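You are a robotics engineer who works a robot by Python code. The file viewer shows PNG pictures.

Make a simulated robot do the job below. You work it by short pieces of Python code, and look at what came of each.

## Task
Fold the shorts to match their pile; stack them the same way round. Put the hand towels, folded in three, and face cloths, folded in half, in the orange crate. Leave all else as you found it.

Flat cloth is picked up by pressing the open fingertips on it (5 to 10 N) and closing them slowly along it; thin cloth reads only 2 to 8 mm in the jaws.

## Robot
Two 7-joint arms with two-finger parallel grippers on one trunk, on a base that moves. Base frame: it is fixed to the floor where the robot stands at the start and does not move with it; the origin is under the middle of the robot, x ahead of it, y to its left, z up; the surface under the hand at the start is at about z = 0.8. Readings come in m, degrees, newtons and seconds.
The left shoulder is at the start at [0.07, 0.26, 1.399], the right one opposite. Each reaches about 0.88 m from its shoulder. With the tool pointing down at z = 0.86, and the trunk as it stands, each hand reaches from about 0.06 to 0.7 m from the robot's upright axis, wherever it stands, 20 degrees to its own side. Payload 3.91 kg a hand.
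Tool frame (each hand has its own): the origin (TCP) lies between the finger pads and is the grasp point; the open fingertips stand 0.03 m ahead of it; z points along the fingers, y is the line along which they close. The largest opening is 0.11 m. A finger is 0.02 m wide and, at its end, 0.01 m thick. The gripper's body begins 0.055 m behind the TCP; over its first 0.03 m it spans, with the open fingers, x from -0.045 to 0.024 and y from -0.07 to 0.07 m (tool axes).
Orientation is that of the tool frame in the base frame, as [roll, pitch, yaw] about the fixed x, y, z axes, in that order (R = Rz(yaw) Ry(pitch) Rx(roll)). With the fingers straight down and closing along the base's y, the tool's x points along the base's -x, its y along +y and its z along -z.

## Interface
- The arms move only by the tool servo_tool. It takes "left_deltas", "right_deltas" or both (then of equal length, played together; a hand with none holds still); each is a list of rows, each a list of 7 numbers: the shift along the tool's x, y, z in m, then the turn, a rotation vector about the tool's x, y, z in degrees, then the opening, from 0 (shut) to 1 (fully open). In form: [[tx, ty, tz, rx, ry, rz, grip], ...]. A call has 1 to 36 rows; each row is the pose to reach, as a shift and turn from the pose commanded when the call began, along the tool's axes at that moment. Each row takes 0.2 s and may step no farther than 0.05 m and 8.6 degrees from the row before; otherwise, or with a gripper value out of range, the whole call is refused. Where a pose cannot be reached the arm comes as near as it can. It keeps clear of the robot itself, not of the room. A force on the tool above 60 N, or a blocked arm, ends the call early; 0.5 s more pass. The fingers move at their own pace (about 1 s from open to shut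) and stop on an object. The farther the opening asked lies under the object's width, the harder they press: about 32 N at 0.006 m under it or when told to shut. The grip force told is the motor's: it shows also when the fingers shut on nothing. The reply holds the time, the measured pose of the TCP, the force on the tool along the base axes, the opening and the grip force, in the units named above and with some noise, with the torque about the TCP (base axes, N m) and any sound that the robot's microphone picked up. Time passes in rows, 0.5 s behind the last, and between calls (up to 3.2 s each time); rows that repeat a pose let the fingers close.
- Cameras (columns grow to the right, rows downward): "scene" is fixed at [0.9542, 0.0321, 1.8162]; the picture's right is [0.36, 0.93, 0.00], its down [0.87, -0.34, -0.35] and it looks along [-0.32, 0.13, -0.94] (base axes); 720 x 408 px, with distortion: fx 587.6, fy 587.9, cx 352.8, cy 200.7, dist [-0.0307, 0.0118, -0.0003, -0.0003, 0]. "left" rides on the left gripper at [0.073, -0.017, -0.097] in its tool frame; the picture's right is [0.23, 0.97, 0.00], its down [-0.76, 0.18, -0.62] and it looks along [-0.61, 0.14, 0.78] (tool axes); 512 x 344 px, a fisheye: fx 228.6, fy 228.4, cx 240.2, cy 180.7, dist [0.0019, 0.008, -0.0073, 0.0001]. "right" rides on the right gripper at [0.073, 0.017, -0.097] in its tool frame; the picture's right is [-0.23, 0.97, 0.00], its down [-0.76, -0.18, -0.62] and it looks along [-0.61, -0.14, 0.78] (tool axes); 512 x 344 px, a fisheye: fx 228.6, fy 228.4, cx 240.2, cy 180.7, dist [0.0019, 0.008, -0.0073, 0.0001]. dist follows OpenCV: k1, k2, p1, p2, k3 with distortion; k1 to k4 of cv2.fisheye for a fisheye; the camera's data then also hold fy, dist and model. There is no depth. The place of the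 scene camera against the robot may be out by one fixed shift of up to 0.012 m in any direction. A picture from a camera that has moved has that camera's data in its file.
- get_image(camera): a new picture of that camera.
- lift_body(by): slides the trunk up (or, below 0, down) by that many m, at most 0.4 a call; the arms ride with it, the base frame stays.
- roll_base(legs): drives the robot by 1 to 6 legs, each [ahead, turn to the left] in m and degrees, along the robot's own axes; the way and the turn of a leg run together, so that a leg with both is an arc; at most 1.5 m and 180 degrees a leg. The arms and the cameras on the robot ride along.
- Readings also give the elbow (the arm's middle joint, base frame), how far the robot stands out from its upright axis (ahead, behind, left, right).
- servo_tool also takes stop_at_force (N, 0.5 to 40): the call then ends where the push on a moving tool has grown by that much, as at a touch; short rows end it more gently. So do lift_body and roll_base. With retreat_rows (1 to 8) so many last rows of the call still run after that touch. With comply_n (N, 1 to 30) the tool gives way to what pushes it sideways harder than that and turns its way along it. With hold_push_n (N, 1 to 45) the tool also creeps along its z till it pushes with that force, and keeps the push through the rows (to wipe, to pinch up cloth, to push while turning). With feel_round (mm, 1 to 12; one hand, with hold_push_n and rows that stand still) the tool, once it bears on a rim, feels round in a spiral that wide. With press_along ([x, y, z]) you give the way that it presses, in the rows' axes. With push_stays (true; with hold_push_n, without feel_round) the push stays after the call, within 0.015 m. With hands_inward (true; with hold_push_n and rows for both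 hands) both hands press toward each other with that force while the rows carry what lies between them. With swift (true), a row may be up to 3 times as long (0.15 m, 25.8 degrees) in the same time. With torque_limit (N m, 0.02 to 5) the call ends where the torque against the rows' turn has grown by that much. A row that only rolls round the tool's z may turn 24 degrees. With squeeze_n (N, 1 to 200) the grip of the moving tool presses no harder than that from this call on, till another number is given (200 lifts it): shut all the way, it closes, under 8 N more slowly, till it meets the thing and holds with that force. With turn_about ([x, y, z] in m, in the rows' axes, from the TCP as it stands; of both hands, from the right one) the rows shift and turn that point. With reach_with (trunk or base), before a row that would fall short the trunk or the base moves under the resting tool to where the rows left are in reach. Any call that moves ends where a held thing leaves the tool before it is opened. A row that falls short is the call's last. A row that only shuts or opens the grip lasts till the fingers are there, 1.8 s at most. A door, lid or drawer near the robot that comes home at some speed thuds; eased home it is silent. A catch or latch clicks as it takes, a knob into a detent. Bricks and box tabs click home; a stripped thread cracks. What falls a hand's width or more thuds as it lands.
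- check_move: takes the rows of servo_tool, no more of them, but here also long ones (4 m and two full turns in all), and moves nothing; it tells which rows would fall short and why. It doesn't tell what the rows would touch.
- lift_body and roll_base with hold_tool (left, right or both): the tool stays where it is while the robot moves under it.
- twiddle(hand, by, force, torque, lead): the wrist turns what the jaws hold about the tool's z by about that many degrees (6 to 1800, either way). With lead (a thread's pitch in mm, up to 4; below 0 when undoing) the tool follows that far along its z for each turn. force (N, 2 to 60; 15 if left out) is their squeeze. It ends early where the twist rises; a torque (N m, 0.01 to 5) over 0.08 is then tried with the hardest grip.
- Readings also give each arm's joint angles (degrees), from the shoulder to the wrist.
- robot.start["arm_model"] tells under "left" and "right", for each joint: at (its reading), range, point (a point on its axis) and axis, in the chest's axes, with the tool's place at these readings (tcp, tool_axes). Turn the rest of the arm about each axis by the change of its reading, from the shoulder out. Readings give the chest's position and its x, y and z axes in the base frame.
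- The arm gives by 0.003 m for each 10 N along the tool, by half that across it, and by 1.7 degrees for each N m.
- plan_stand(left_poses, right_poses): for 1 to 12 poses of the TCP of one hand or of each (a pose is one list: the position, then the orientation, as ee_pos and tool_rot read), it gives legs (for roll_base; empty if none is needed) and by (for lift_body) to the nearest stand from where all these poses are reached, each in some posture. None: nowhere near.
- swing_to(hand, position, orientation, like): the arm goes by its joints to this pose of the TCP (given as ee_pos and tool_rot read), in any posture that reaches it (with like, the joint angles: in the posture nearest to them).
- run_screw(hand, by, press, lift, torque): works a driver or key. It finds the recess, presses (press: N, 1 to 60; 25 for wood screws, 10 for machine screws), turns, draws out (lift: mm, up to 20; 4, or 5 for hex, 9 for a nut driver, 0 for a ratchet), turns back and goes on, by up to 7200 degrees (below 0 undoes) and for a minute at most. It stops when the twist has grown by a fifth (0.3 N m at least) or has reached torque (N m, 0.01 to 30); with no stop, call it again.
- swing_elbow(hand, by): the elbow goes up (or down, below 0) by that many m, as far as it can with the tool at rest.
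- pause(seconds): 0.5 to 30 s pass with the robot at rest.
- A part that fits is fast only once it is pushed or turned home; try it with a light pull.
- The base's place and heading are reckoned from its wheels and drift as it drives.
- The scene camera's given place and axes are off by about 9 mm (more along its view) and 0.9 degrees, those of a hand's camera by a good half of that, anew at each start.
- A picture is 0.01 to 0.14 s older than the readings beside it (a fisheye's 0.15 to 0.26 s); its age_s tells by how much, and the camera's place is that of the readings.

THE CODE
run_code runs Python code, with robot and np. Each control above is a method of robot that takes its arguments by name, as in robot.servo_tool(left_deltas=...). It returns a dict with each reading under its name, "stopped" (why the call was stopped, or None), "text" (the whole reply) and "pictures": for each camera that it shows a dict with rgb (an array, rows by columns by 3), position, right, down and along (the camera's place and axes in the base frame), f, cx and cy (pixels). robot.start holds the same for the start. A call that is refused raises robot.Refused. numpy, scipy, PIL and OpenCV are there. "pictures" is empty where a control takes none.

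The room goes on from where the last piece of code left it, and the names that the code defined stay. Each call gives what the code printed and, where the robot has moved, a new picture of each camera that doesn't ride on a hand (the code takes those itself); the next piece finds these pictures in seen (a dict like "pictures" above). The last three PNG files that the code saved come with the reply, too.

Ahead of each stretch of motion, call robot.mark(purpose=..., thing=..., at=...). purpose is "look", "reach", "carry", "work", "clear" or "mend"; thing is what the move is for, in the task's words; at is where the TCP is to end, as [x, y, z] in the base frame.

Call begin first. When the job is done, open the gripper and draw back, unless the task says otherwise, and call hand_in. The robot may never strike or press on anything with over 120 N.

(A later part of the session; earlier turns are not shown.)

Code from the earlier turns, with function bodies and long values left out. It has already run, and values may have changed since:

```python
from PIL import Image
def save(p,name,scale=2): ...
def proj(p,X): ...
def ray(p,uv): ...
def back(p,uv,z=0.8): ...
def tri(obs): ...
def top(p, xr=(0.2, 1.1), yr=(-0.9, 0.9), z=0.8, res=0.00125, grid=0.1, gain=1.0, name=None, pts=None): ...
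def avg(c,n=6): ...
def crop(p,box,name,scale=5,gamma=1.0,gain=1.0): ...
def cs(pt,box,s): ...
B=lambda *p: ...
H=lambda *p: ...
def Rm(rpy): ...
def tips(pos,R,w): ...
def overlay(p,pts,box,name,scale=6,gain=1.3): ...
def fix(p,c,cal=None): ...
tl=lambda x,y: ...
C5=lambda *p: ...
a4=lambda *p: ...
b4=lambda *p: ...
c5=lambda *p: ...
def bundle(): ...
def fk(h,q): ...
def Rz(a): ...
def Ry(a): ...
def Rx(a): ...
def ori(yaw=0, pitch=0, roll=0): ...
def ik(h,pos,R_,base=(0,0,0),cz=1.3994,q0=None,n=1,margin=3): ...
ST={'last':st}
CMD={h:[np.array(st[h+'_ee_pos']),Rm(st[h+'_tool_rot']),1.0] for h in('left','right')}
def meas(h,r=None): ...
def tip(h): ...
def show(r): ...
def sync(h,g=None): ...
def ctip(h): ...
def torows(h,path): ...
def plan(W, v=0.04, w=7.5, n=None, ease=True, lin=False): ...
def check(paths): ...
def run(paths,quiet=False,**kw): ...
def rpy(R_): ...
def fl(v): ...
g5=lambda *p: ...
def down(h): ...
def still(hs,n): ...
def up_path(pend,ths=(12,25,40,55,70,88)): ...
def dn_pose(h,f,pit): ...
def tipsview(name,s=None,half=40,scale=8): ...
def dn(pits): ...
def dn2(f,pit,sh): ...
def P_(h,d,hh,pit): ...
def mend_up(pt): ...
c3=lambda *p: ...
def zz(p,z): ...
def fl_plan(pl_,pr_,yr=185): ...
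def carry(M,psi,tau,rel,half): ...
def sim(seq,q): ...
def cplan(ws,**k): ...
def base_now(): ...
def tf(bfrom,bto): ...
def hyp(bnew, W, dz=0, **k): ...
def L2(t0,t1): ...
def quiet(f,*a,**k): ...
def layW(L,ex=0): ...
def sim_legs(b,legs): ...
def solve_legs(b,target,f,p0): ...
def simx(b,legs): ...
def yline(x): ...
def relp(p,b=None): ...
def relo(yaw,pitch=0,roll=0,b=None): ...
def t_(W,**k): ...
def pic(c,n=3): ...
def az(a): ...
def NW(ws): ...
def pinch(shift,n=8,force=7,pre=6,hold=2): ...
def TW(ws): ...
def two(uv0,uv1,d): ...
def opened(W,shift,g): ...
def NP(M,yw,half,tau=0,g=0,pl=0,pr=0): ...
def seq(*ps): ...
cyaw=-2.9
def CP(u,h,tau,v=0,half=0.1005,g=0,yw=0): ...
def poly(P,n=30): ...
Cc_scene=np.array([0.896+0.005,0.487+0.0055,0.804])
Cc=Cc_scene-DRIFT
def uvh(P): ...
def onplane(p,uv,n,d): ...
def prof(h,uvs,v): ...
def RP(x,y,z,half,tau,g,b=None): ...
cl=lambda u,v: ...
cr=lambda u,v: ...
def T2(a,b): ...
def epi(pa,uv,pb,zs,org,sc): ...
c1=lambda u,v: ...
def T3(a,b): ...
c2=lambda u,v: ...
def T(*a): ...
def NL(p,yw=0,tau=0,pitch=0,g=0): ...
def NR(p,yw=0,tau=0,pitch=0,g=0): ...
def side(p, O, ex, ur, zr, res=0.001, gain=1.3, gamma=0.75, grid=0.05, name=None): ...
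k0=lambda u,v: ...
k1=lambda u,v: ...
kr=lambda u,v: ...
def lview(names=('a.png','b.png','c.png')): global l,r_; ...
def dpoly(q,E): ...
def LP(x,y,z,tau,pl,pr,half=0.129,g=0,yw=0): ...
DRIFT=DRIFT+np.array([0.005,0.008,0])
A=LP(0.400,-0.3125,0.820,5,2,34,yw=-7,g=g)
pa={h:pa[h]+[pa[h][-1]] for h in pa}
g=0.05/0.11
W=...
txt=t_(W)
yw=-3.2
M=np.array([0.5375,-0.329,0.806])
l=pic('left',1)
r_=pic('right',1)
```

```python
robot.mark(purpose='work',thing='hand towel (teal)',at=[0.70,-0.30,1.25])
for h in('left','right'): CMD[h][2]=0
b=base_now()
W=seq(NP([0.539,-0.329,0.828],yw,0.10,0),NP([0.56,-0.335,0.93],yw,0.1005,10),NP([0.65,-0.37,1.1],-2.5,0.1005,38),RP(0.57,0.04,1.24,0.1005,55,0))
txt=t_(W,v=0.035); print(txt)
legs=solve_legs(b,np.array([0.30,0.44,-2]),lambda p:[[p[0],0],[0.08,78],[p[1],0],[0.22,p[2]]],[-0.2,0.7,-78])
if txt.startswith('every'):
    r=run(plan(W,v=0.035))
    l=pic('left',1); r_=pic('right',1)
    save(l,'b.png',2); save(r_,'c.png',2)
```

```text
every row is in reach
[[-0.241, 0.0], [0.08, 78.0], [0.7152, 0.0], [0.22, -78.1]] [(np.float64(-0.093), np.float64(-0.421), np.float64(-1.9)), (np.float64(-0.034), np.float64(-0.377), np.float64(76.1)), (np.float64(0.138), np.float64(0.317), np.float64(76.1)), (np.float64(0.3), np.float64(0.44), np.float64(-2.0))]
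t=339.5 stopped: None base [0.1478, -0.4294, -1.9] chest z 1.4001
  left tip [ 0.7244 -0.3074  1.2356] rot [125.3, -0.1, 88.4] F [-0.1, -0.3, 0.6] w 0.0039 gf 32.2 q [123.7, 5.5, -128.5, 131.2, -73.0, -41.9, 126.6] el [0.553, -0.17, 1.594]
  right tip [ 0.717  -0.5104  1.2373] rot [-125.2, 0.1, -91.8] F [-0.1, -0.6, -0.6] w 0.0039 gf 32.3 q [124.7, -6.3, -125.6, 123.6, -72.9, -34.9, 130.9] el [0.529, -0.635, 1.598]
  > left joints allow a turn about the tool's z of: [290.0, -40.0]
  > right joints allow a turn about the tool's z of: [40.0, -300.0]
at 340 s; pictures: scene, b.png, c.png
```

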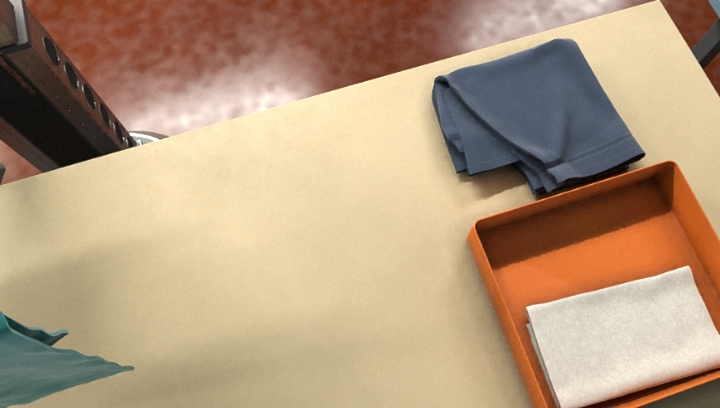

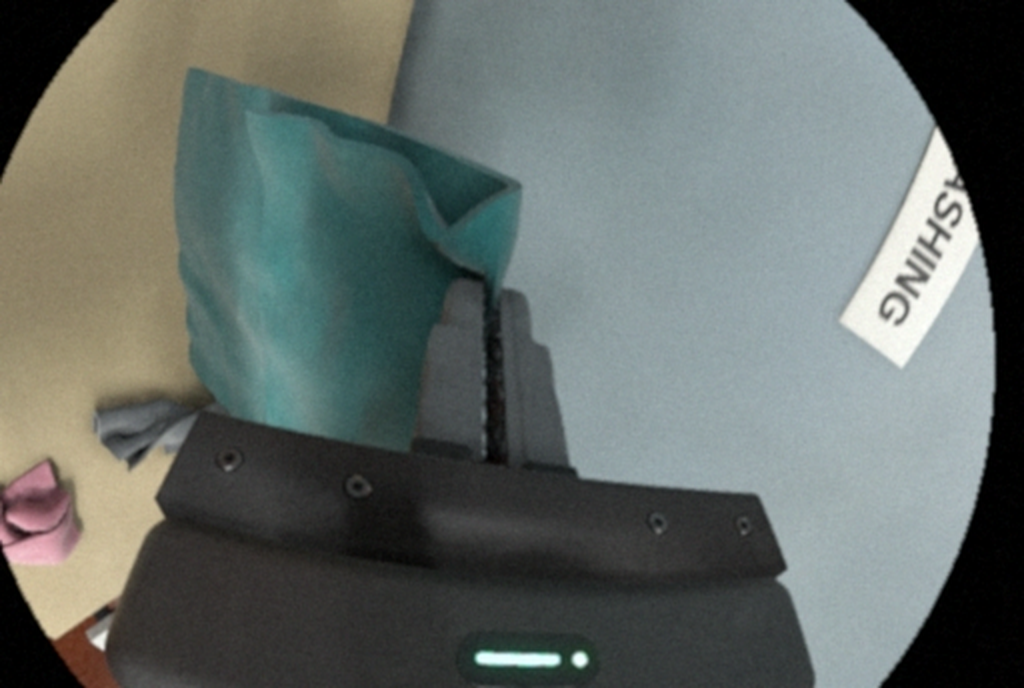

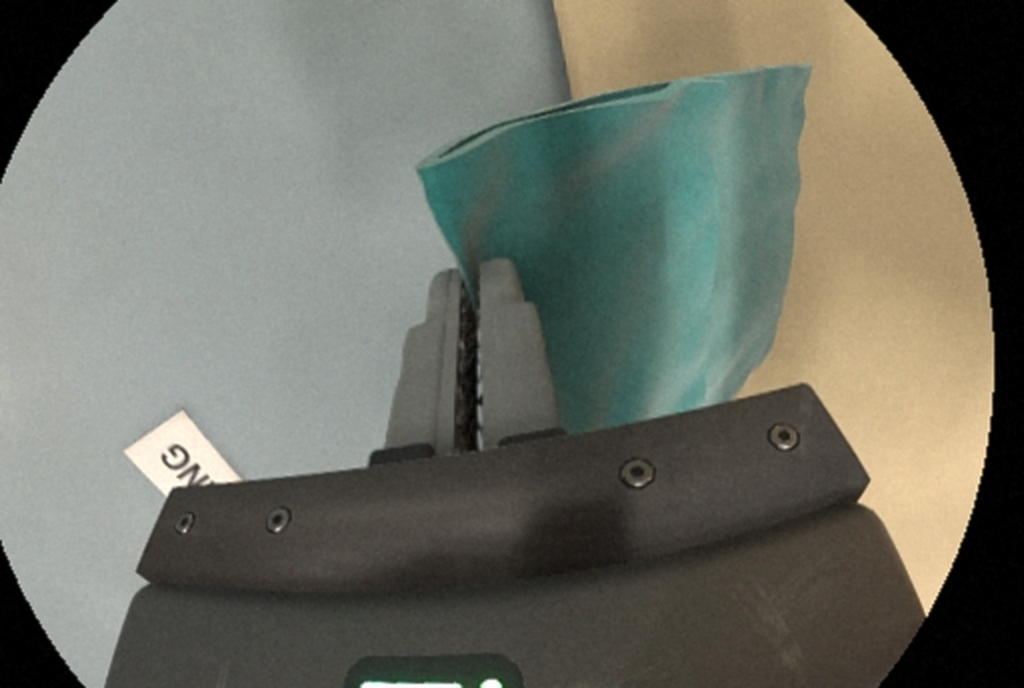

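```python
robot.mark(purpose='carry',thing='hand towel (teal)',at=[0.88,0.5,0.86])
r=robot.roll_base(legs=legs); show(r); sync('left'); sync('right')
s=pic('scene'); save(s,'a.png',2)
l=pic('left'); r_=pic('right')
Image.fromarray(np.hstack([r_['rgb'],l['rgb']])).resize((1536,516),Image.BICUBIC).save('b.png'); tipsview('c.png',s)
```

```text
t=352.2 stopped: None base [0.2505, 0.4522, 2.8] chest z 1.4001
  left tip [0.813  0.6184 1.2359] rot [125.4, 0.1, 92.7] F [-0.5, -0.8, -0.1] w 0.004 gf 32.6 q [123.5, 6.4, -128.1, 131.3, -72.6, -42.1, 125.5] el [0.631, 0.748, 1.593]
  right tip [0.822  0.4151 1.2367] rot [-125.1, -0.1, -87.5] F [0.1, -0.5, -0.4] w 0.0039 gf 32.0 q [124.6, -6.7, -125.6, 123.4, -73.4, -34.6, 131.5] el [0.645, 0.279, 1.597]
at 353 s; pictures: scene, a.png, b.png, c.png
```

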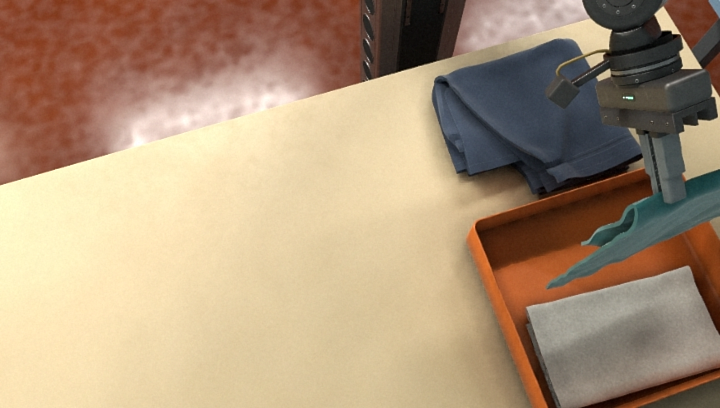

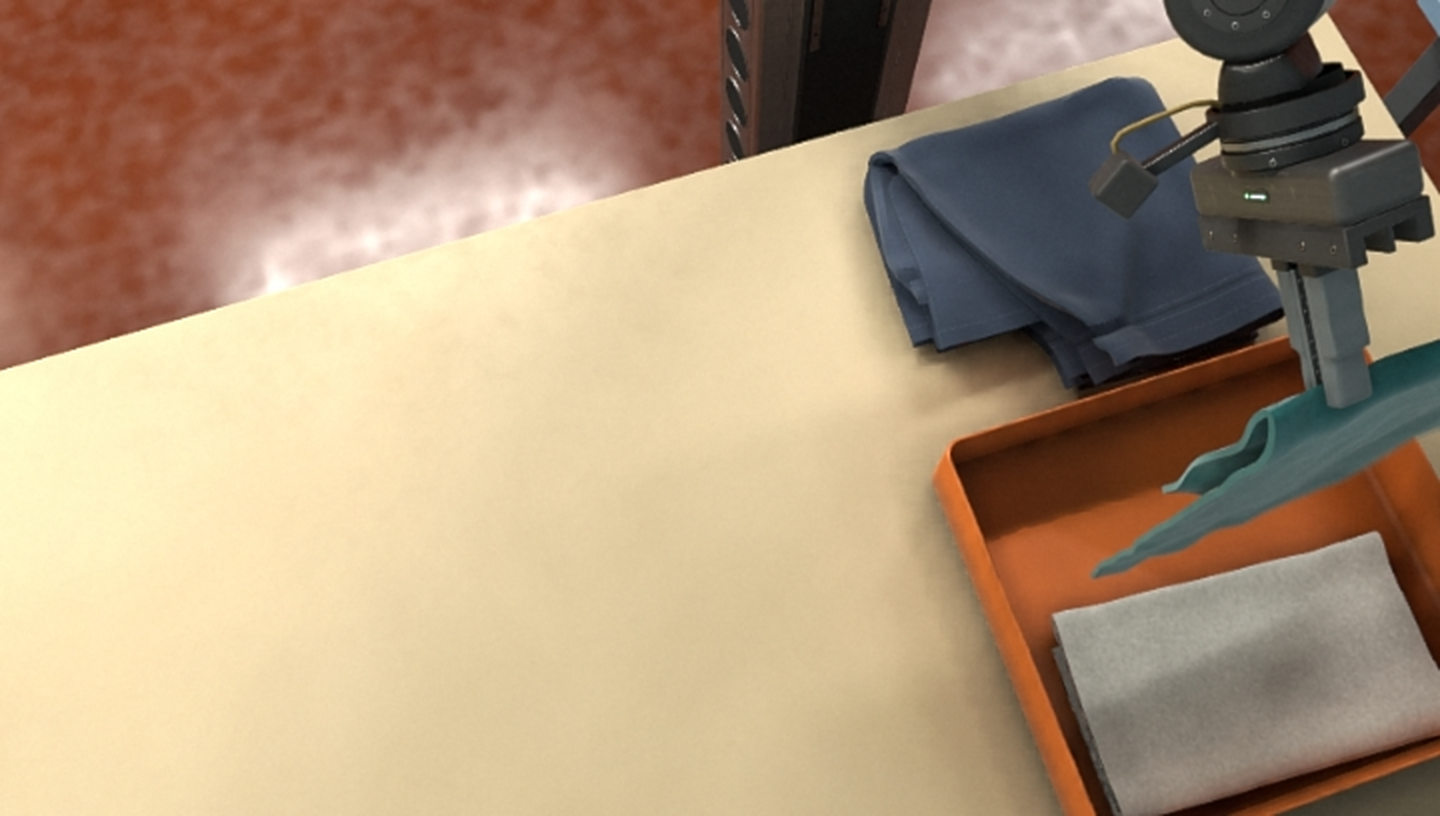

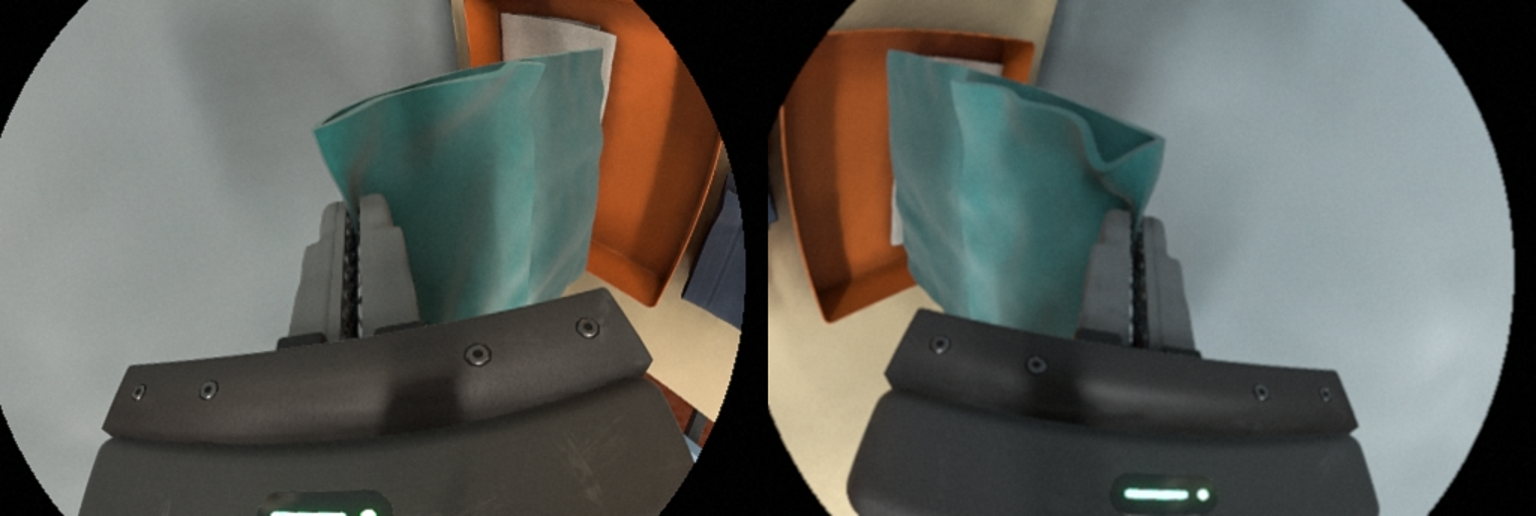

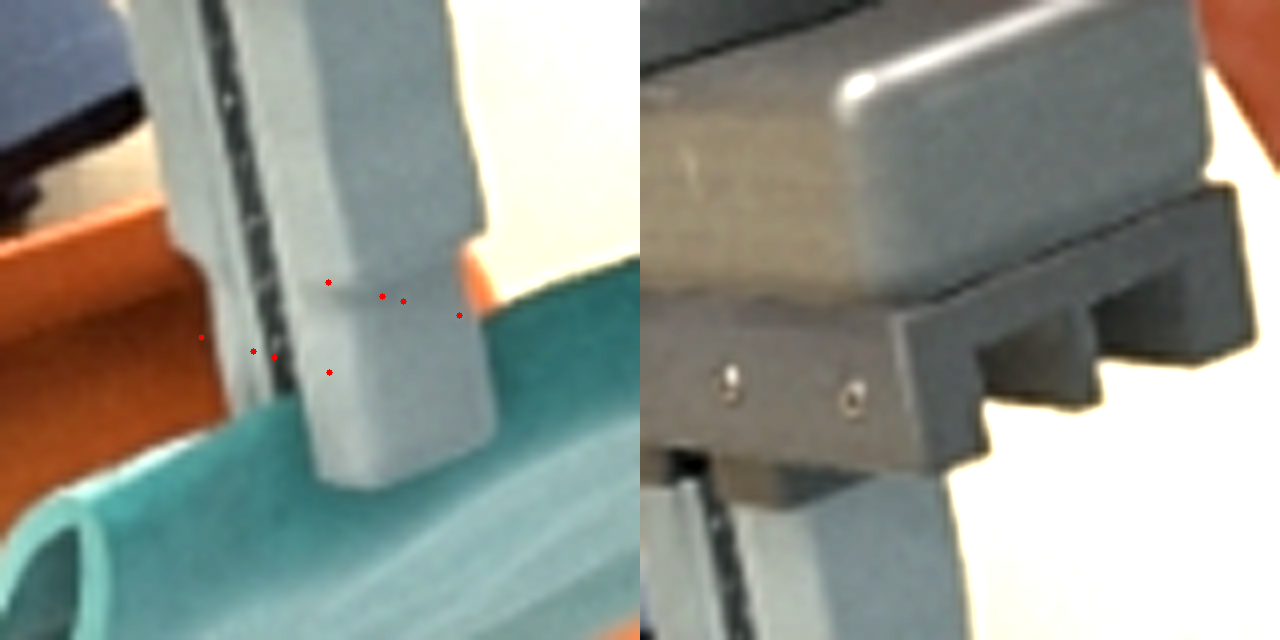

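```python
def fixdrift(h,dpx,s):
    global DRIFT,Cc
    p,R_=meas(h); Tm=tips(p,R_,ST['last'][h+'_grip_width']).mean(0); c=proj(s,Tm[None])[0]
    d=back(s,[c+np.array(dpx)],Tm[2])[0]-Tm; DRIFT=DRIFT+np.array([d[0],d[1],0]); Cc=Cc_scene-DRIFT; print('drift',DRIFT.round(4),'Cc',Cc.round(4))
fixdrift('right',(4.7,15.2),s)
s=pic('scene'); l=pic('left',6); r_=pic('right',6)
rim=np.array([Cc+Rz(cyaw)@[u,v,0.069] for u,v in[(-0.175,-0.189),(-0.175,0),(-0.175,0.189),(0,0.189),(0.175,0.189),(0.175,-0.189),(0,-0.189)]])
b=top(l,(0.65,1.15),(0.25,0.75),0.873,0.0007,0.05,pts=rim); c=top(r_,(0.65,1.15),(0.25,0.75),0.873,0.0007,0.05,pts=rim)
Image.fromarray(np.hstack([c,b])).save('b.png'); top(s,(0.65,1.15),(0.25,0.75),0.815,0.0007,0.05,name='a.png')
t15=lambda u,v:((u+0.5)/1.5-0.5,(v+0.5)/1.5-0.5)
print('bottom right',T((s,H(1092,575)),(r_,t15(602,49))))
print('flap right',T((s,H(1163,490)),(r_,t15(545,62))))
print('bottom left',T((l,t15(887-768,50)),(r_,t15(584,272))))
print('white ridge',uvh(back(s,[H(1053,614),H(1378,532)],0.815)))
```

```text
drift [ 0.0319 -0.0083  0.    ] Cc [0.8691 0.5008 0.804 ]
bottom right (array([0.833 , 0.374 , 0.9101]), [[1.6, 0.3], [0.9, -1.1]])
flap right (array([0.8144, 0.3727, 1.0907]), [[0.1, -0.0], [0.0, -0.1]])
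bottom left (array([0.8154, 0.6695, 0.9102]), [[2.5, -0.2], [1.8, 0.5]])
white ridge [[-0.0202 -0.1412  0.011 ]
 [ 0.0011  0.1549  0.011 ]]
at 356 s; pictures: b.png, a.png
```

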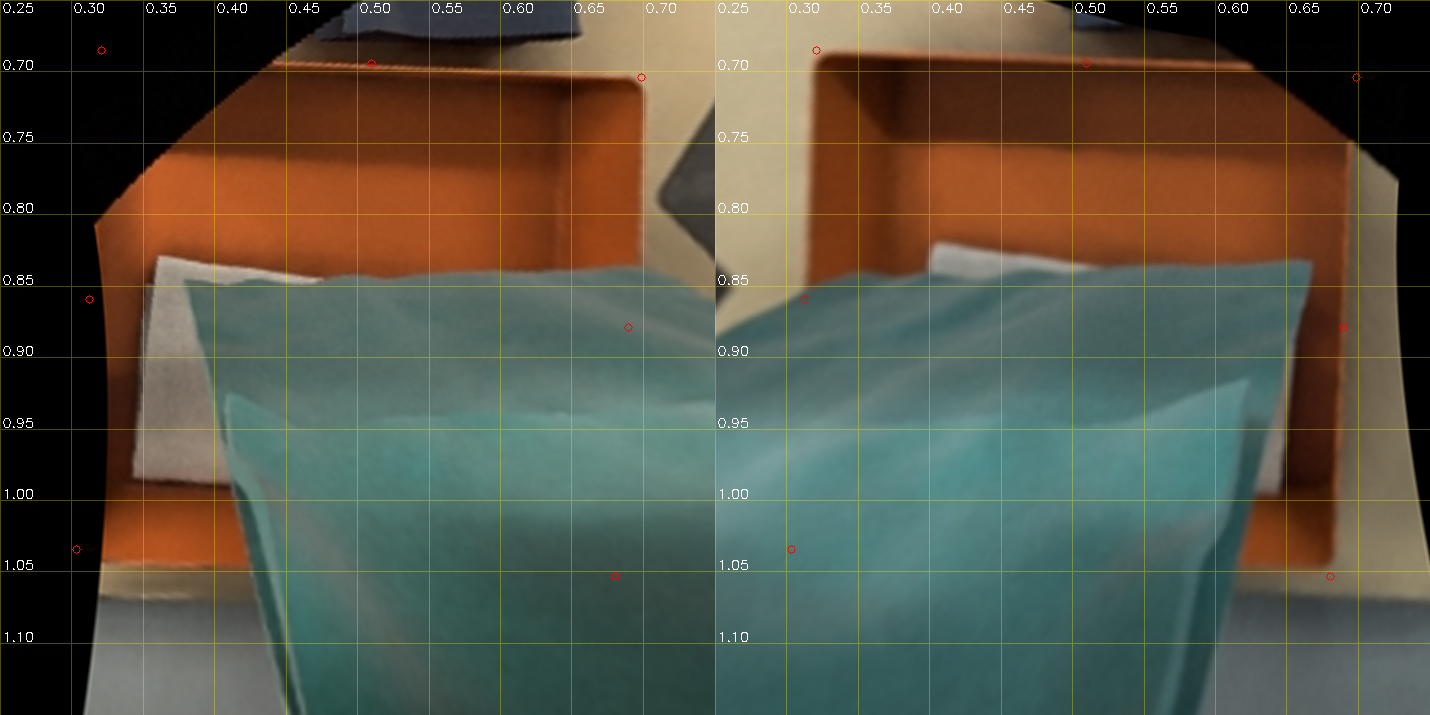

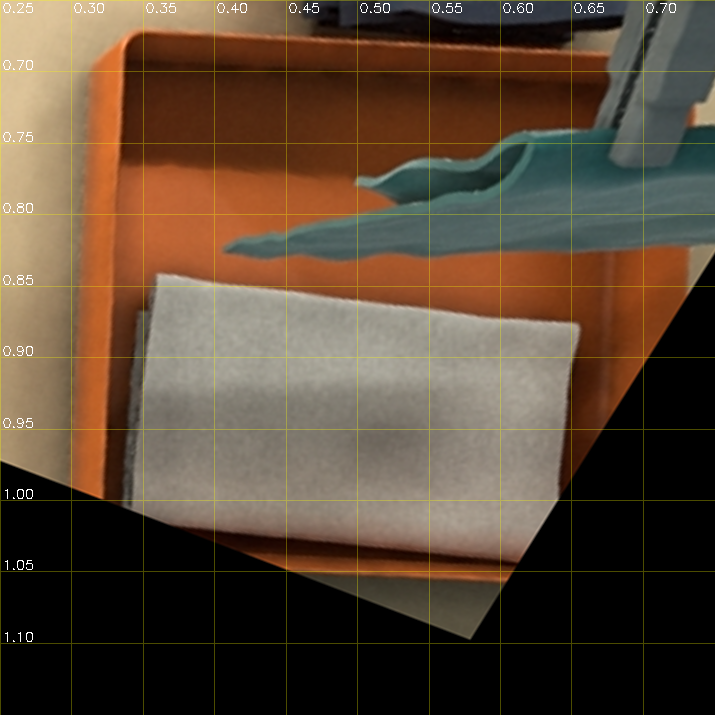

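```python
cyaw=-2.5; nv=Rz(cyaw)@[0,1,0]
SL1=[(-0.048,0.395,55),(-0.035,0.352,54),(0.0,0.33,52),(0.045,0.305,50),(0.105,0.255,50),(0.158,0.203,50)]
SL2=[(0.145,0.176,48),(0.115,0.152,45),(0.07,0.112,40),(0.03,0.072,36),(-0.004,0.037,33)]
W1=seq(*[CP(*a,yw=-1.5) for a in SL1]); W12=seq(*[CP(*a,yw=-1.5) for a in SL1+SL2])
txt=t_(W12,v=0.025); print(txt)
if txt.startswith('every'):
    robot.mark(purpose='work',thing='hand towel (teal)',at=fl(Cc+[-0.02,0,0.06]))
    r=run(plan(W1,v=0.022))
    s=pic('scene'); crop(s,(440,130,720,408),'a.png',4,1.0,1.0)
    l=pic('left',2); r_=pic('right',2)
    save(l,'b.png',2); save(r_,'c.png',2)
```

```text
every row is in reach
t=359.7 stopped: None base [0.2505, 0.4522, 2.8] chest z 1.4005
  left tip [1.0333 0.5939 1.0071] rot [129.9, 0.0, 85.8] F [0.3, 0.0, 0.2] w 0.004 gf 32.0 q [82.9, 8.1, -124.2, 60.6, -22.0, -28.3, 45.0] el [0.677, 0.76, 1.336]
  right tip [1.0197 0.3941 1.0076] rot [-129.9, 0.1, -94.2] F [-0.1, -0.7, 0.0] w 0.0039 gf 32.4 q [83.8, 0.8, -124.8, 60.2, -38.6, -36.4, 67.4] el [0.705, 0.233, 1.342]
  > left joints allow a turn about the tool's z of: [230.0, -270.0]
  > right joints allow a turn about the tool's z of: [260.0, -260.0]
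at 360 s; pictures: scene, a.png, b.png, c.png
```

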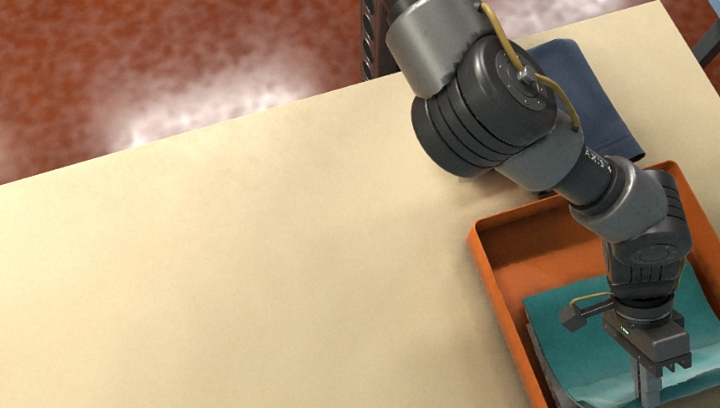

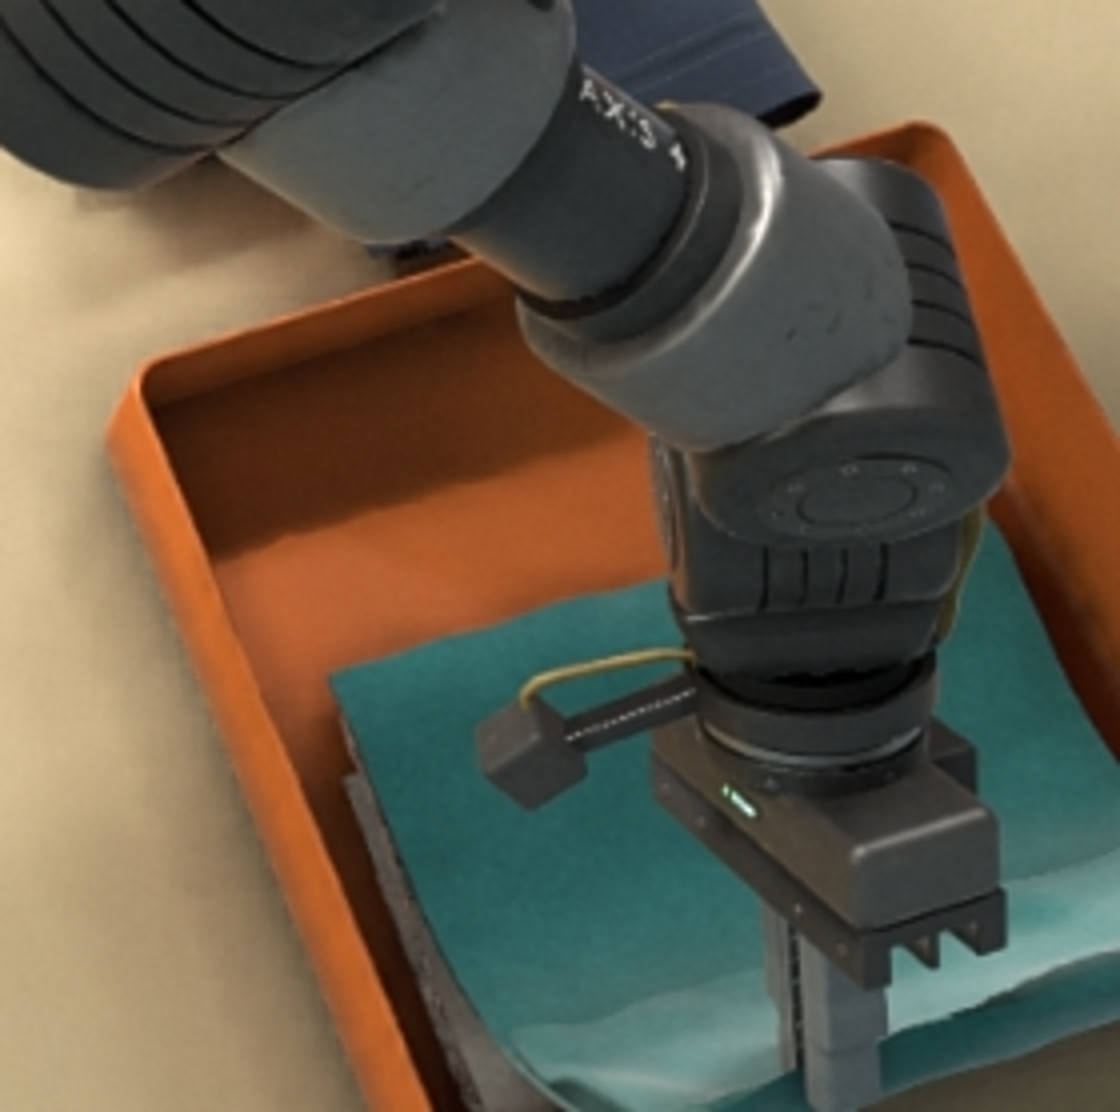

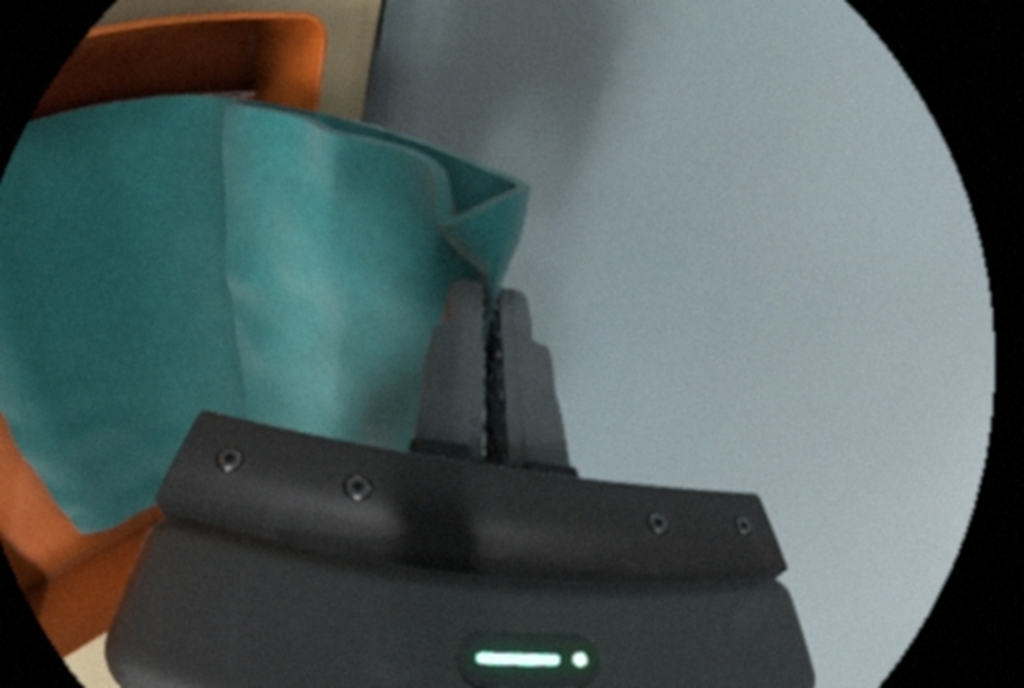

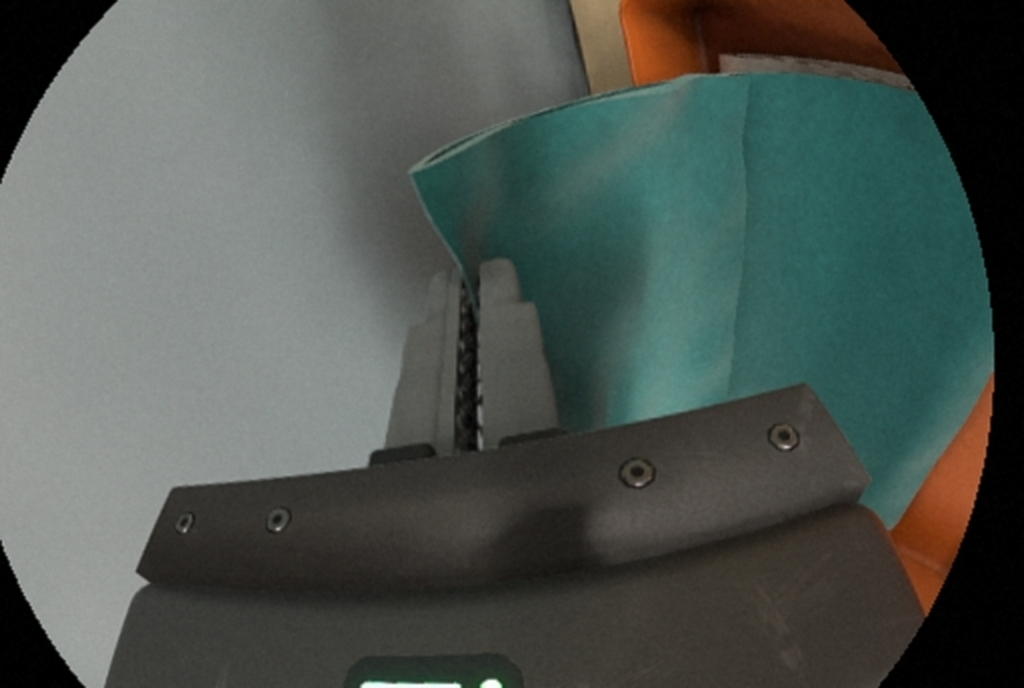

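```python
o=(440,130)
print('end',uvh(back(s,[cs((329,677),o,4),cs((660,580),o,4)],0.816)),uvh(back(l,[H(88,533)],0.816)),uvh(back(r_,[H(890,528)],0.814)))
print('flap right',uvh(T((s,cs((508,1035),o,4)),(r_,H(750,77)))[0]))
```

```text
end [[-0.0358 -0.1431  0.012 ]
 [-0.0296  0.0088  0.012 ]] [[-0.0325 -0.1437  0.012 ]] [[-0.025  0.156  0.01 ]]
flap right [ 0.1191 -0.146   0.0589]
at 360 s; pictures: none, as the robot has not moved
```

```python
SL2=[(0.162,0.222,50),(0.155,0.195,49),(0.138,0.170,47),(0.11,0.148,44),(0.08,0.122,41)]
SL3=[(0.05,0.094,38),(0.02,0.063,35),(-0.004,0.038,33)]
W=seq(*[CP(*a,yw=-1.5) for a in SL2]); txt=t_(seq(*[CP(*a,yw=-1.5) for a in SL2+SL3]),v=0.02); print(txt)
if txt.startswith('every'):
    r=run(plan(W,v=0.018))
    s=pic('scene'); crop(s,(440,130,720,408),'a.png',4,1.0,1.0)
    l=pic('left',3); r_=pic('right',3)
    crop(l,(50,20,320,220),'b.png',4,0.8,1.3); crop(r_,(170,10,440,210),'c.png',4,0.8,1.3)
```

```text
every row is in reach
t=363.2 stopped: None base [0.2505, 0.4522, 2.8] chest z 1.4004
  left tip [0.9552 0.5977 0.9263] rot [139.1, 0.2, 86.2] F [0.0, -0.8, 0.2] w 0.0039 gf 32.2 q [77.6, 10.7, -123.5, 68.0, -26.1, -31.3, 47.6] el [0.668, 0.776, 1.303]
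  right tip [0.9417 0.3973 0.9264] rot [-138.9, 0.0, -93.9] F [-0.1, -0.7, 0.2] w 0.0038 gf 32.5 q [77.6, 2.0, -123.3, 66.2, -41.9, -38.2, 70.8] el [0.697, 0.224, 1.303]
  > left joints allow a turn about the tool's z of: [240.0, -270.0]
  > right joints allow a turn about the tool's z of: [260.0, -260.0]
at 364 s; pictures: scene, a.png, b.png, c.png
```

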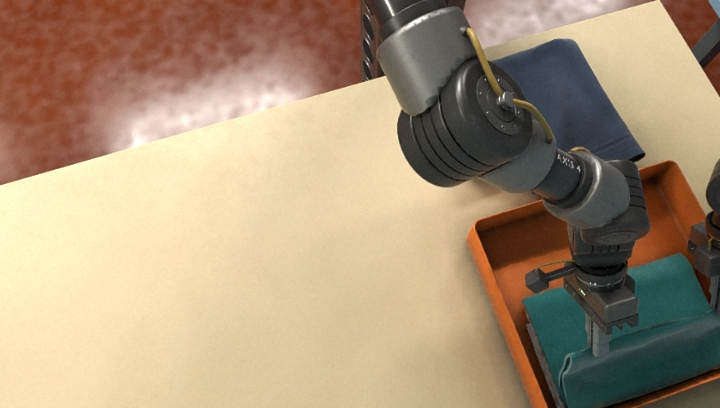

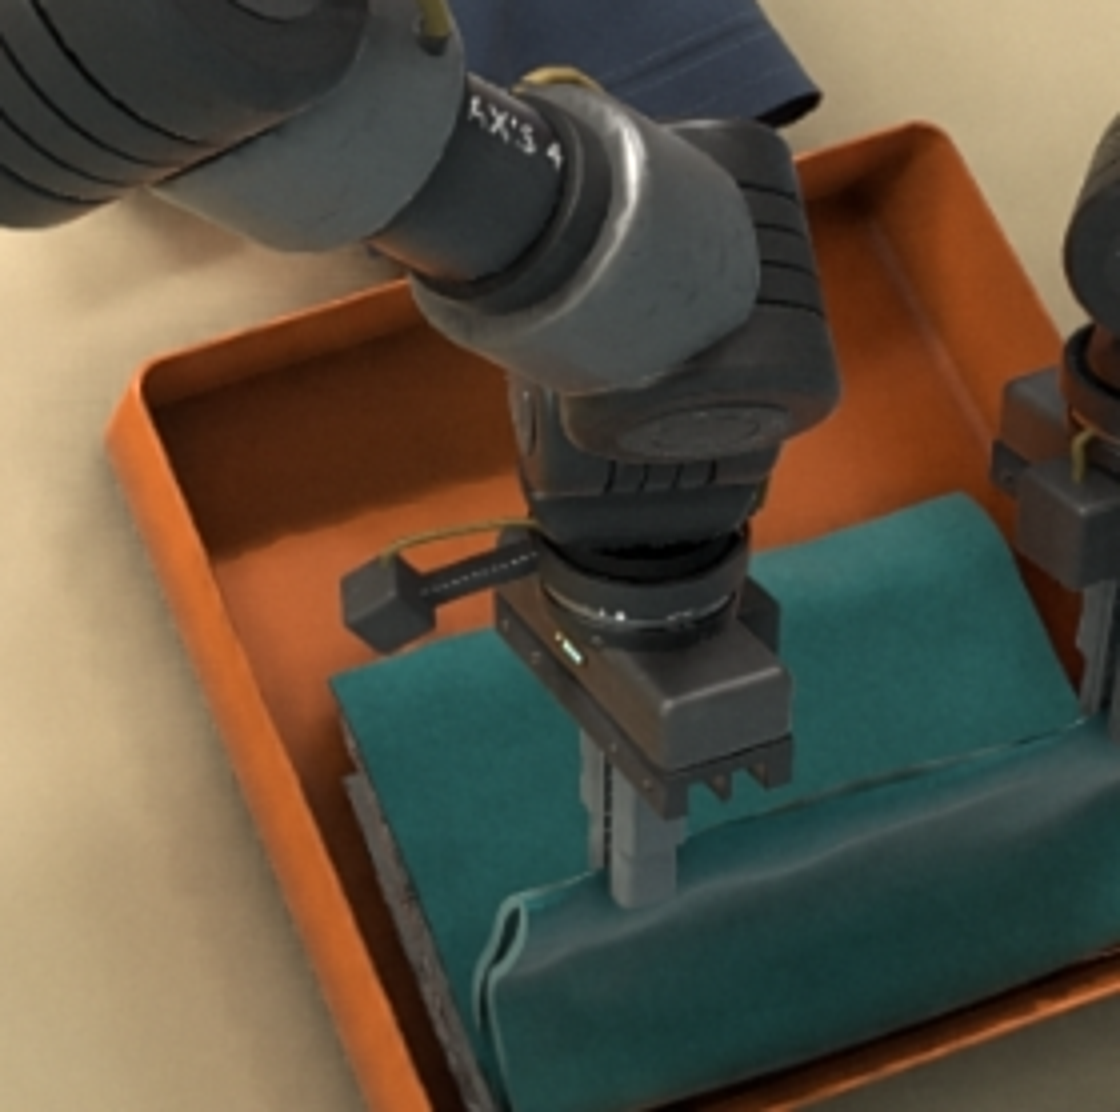

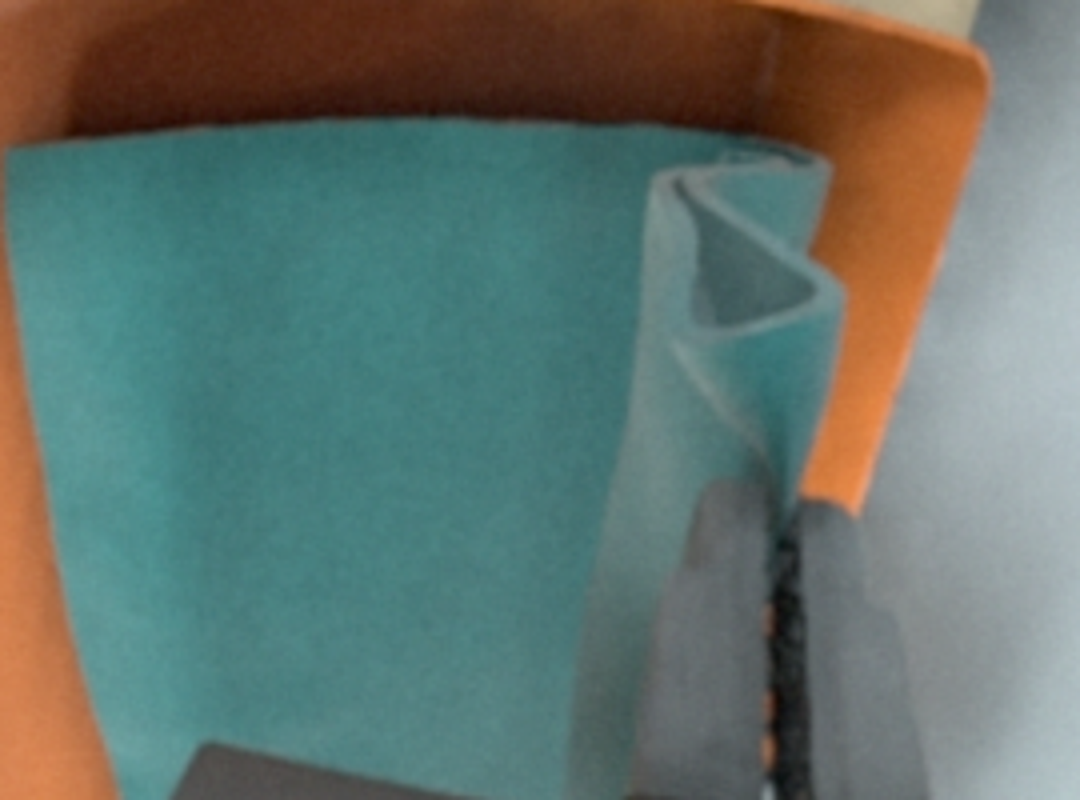

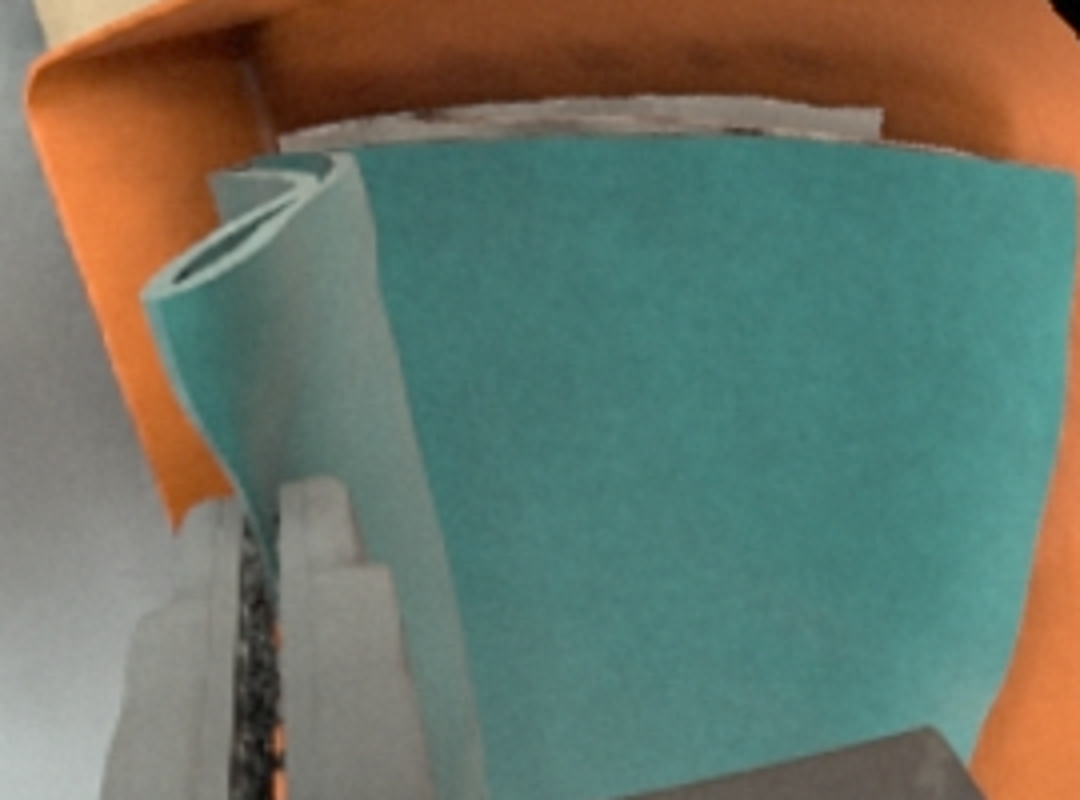

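```python
SL3=[(0.045,0.094,38),(0.005,0.06,35),(-0.023,0.033,33)]
W=seq(*[CP(*a,yw=-1.5,v=0.003) for a in SL3]); txt=t_(W,v=0.02); print(txt)
if txt.startswith('every'):
    r=run(plan(W,v=0.02))
    s=pic('scene'); crop(s,(440,130,720,408),'a.png',4,1.0,1.0)
    l=pic('left',4); r_=pic('right',4)
    crop(l,(170,40,440,240),'b.png',4,0.7,1.4); crop(r_,(50,20,320,220),'c.png',4,0.7,1.4)
```

```text
every row is in reach
t=366.0 stopped: None base [0.2505, 0.4522, 2.8] chest z 1.401
  left tip [0.8527 0.6056 0.837 ] rot [147.0, 0.0, 86.0] F [0.3, -0.2, 0.5] w 0.0039 gf 32.5 q [68.6, 14.0, -122.9, 75.1, -26.0, -37.4, 46.8] el [0.644, 0.797, 1.249]
  right tip [0.839  0.4052 0.8378] rot [-147.0, -0.1, -93.8] F [0.2, -0.6, 0.6] w 0.0038 gf 31.8 q [69.1, 1.1, -125.1, 70.8, -43.0, -41.4, 76.4] el [0.678, 0.229, 1.25]
  > left joints allow a turn about the tool's z of: [240.0, -270.0]
  > right joints allow a turn about the tool's z of: [250.0, -260.0]
at 366 s; pictures: scene, a.png, b.png, c.png
```

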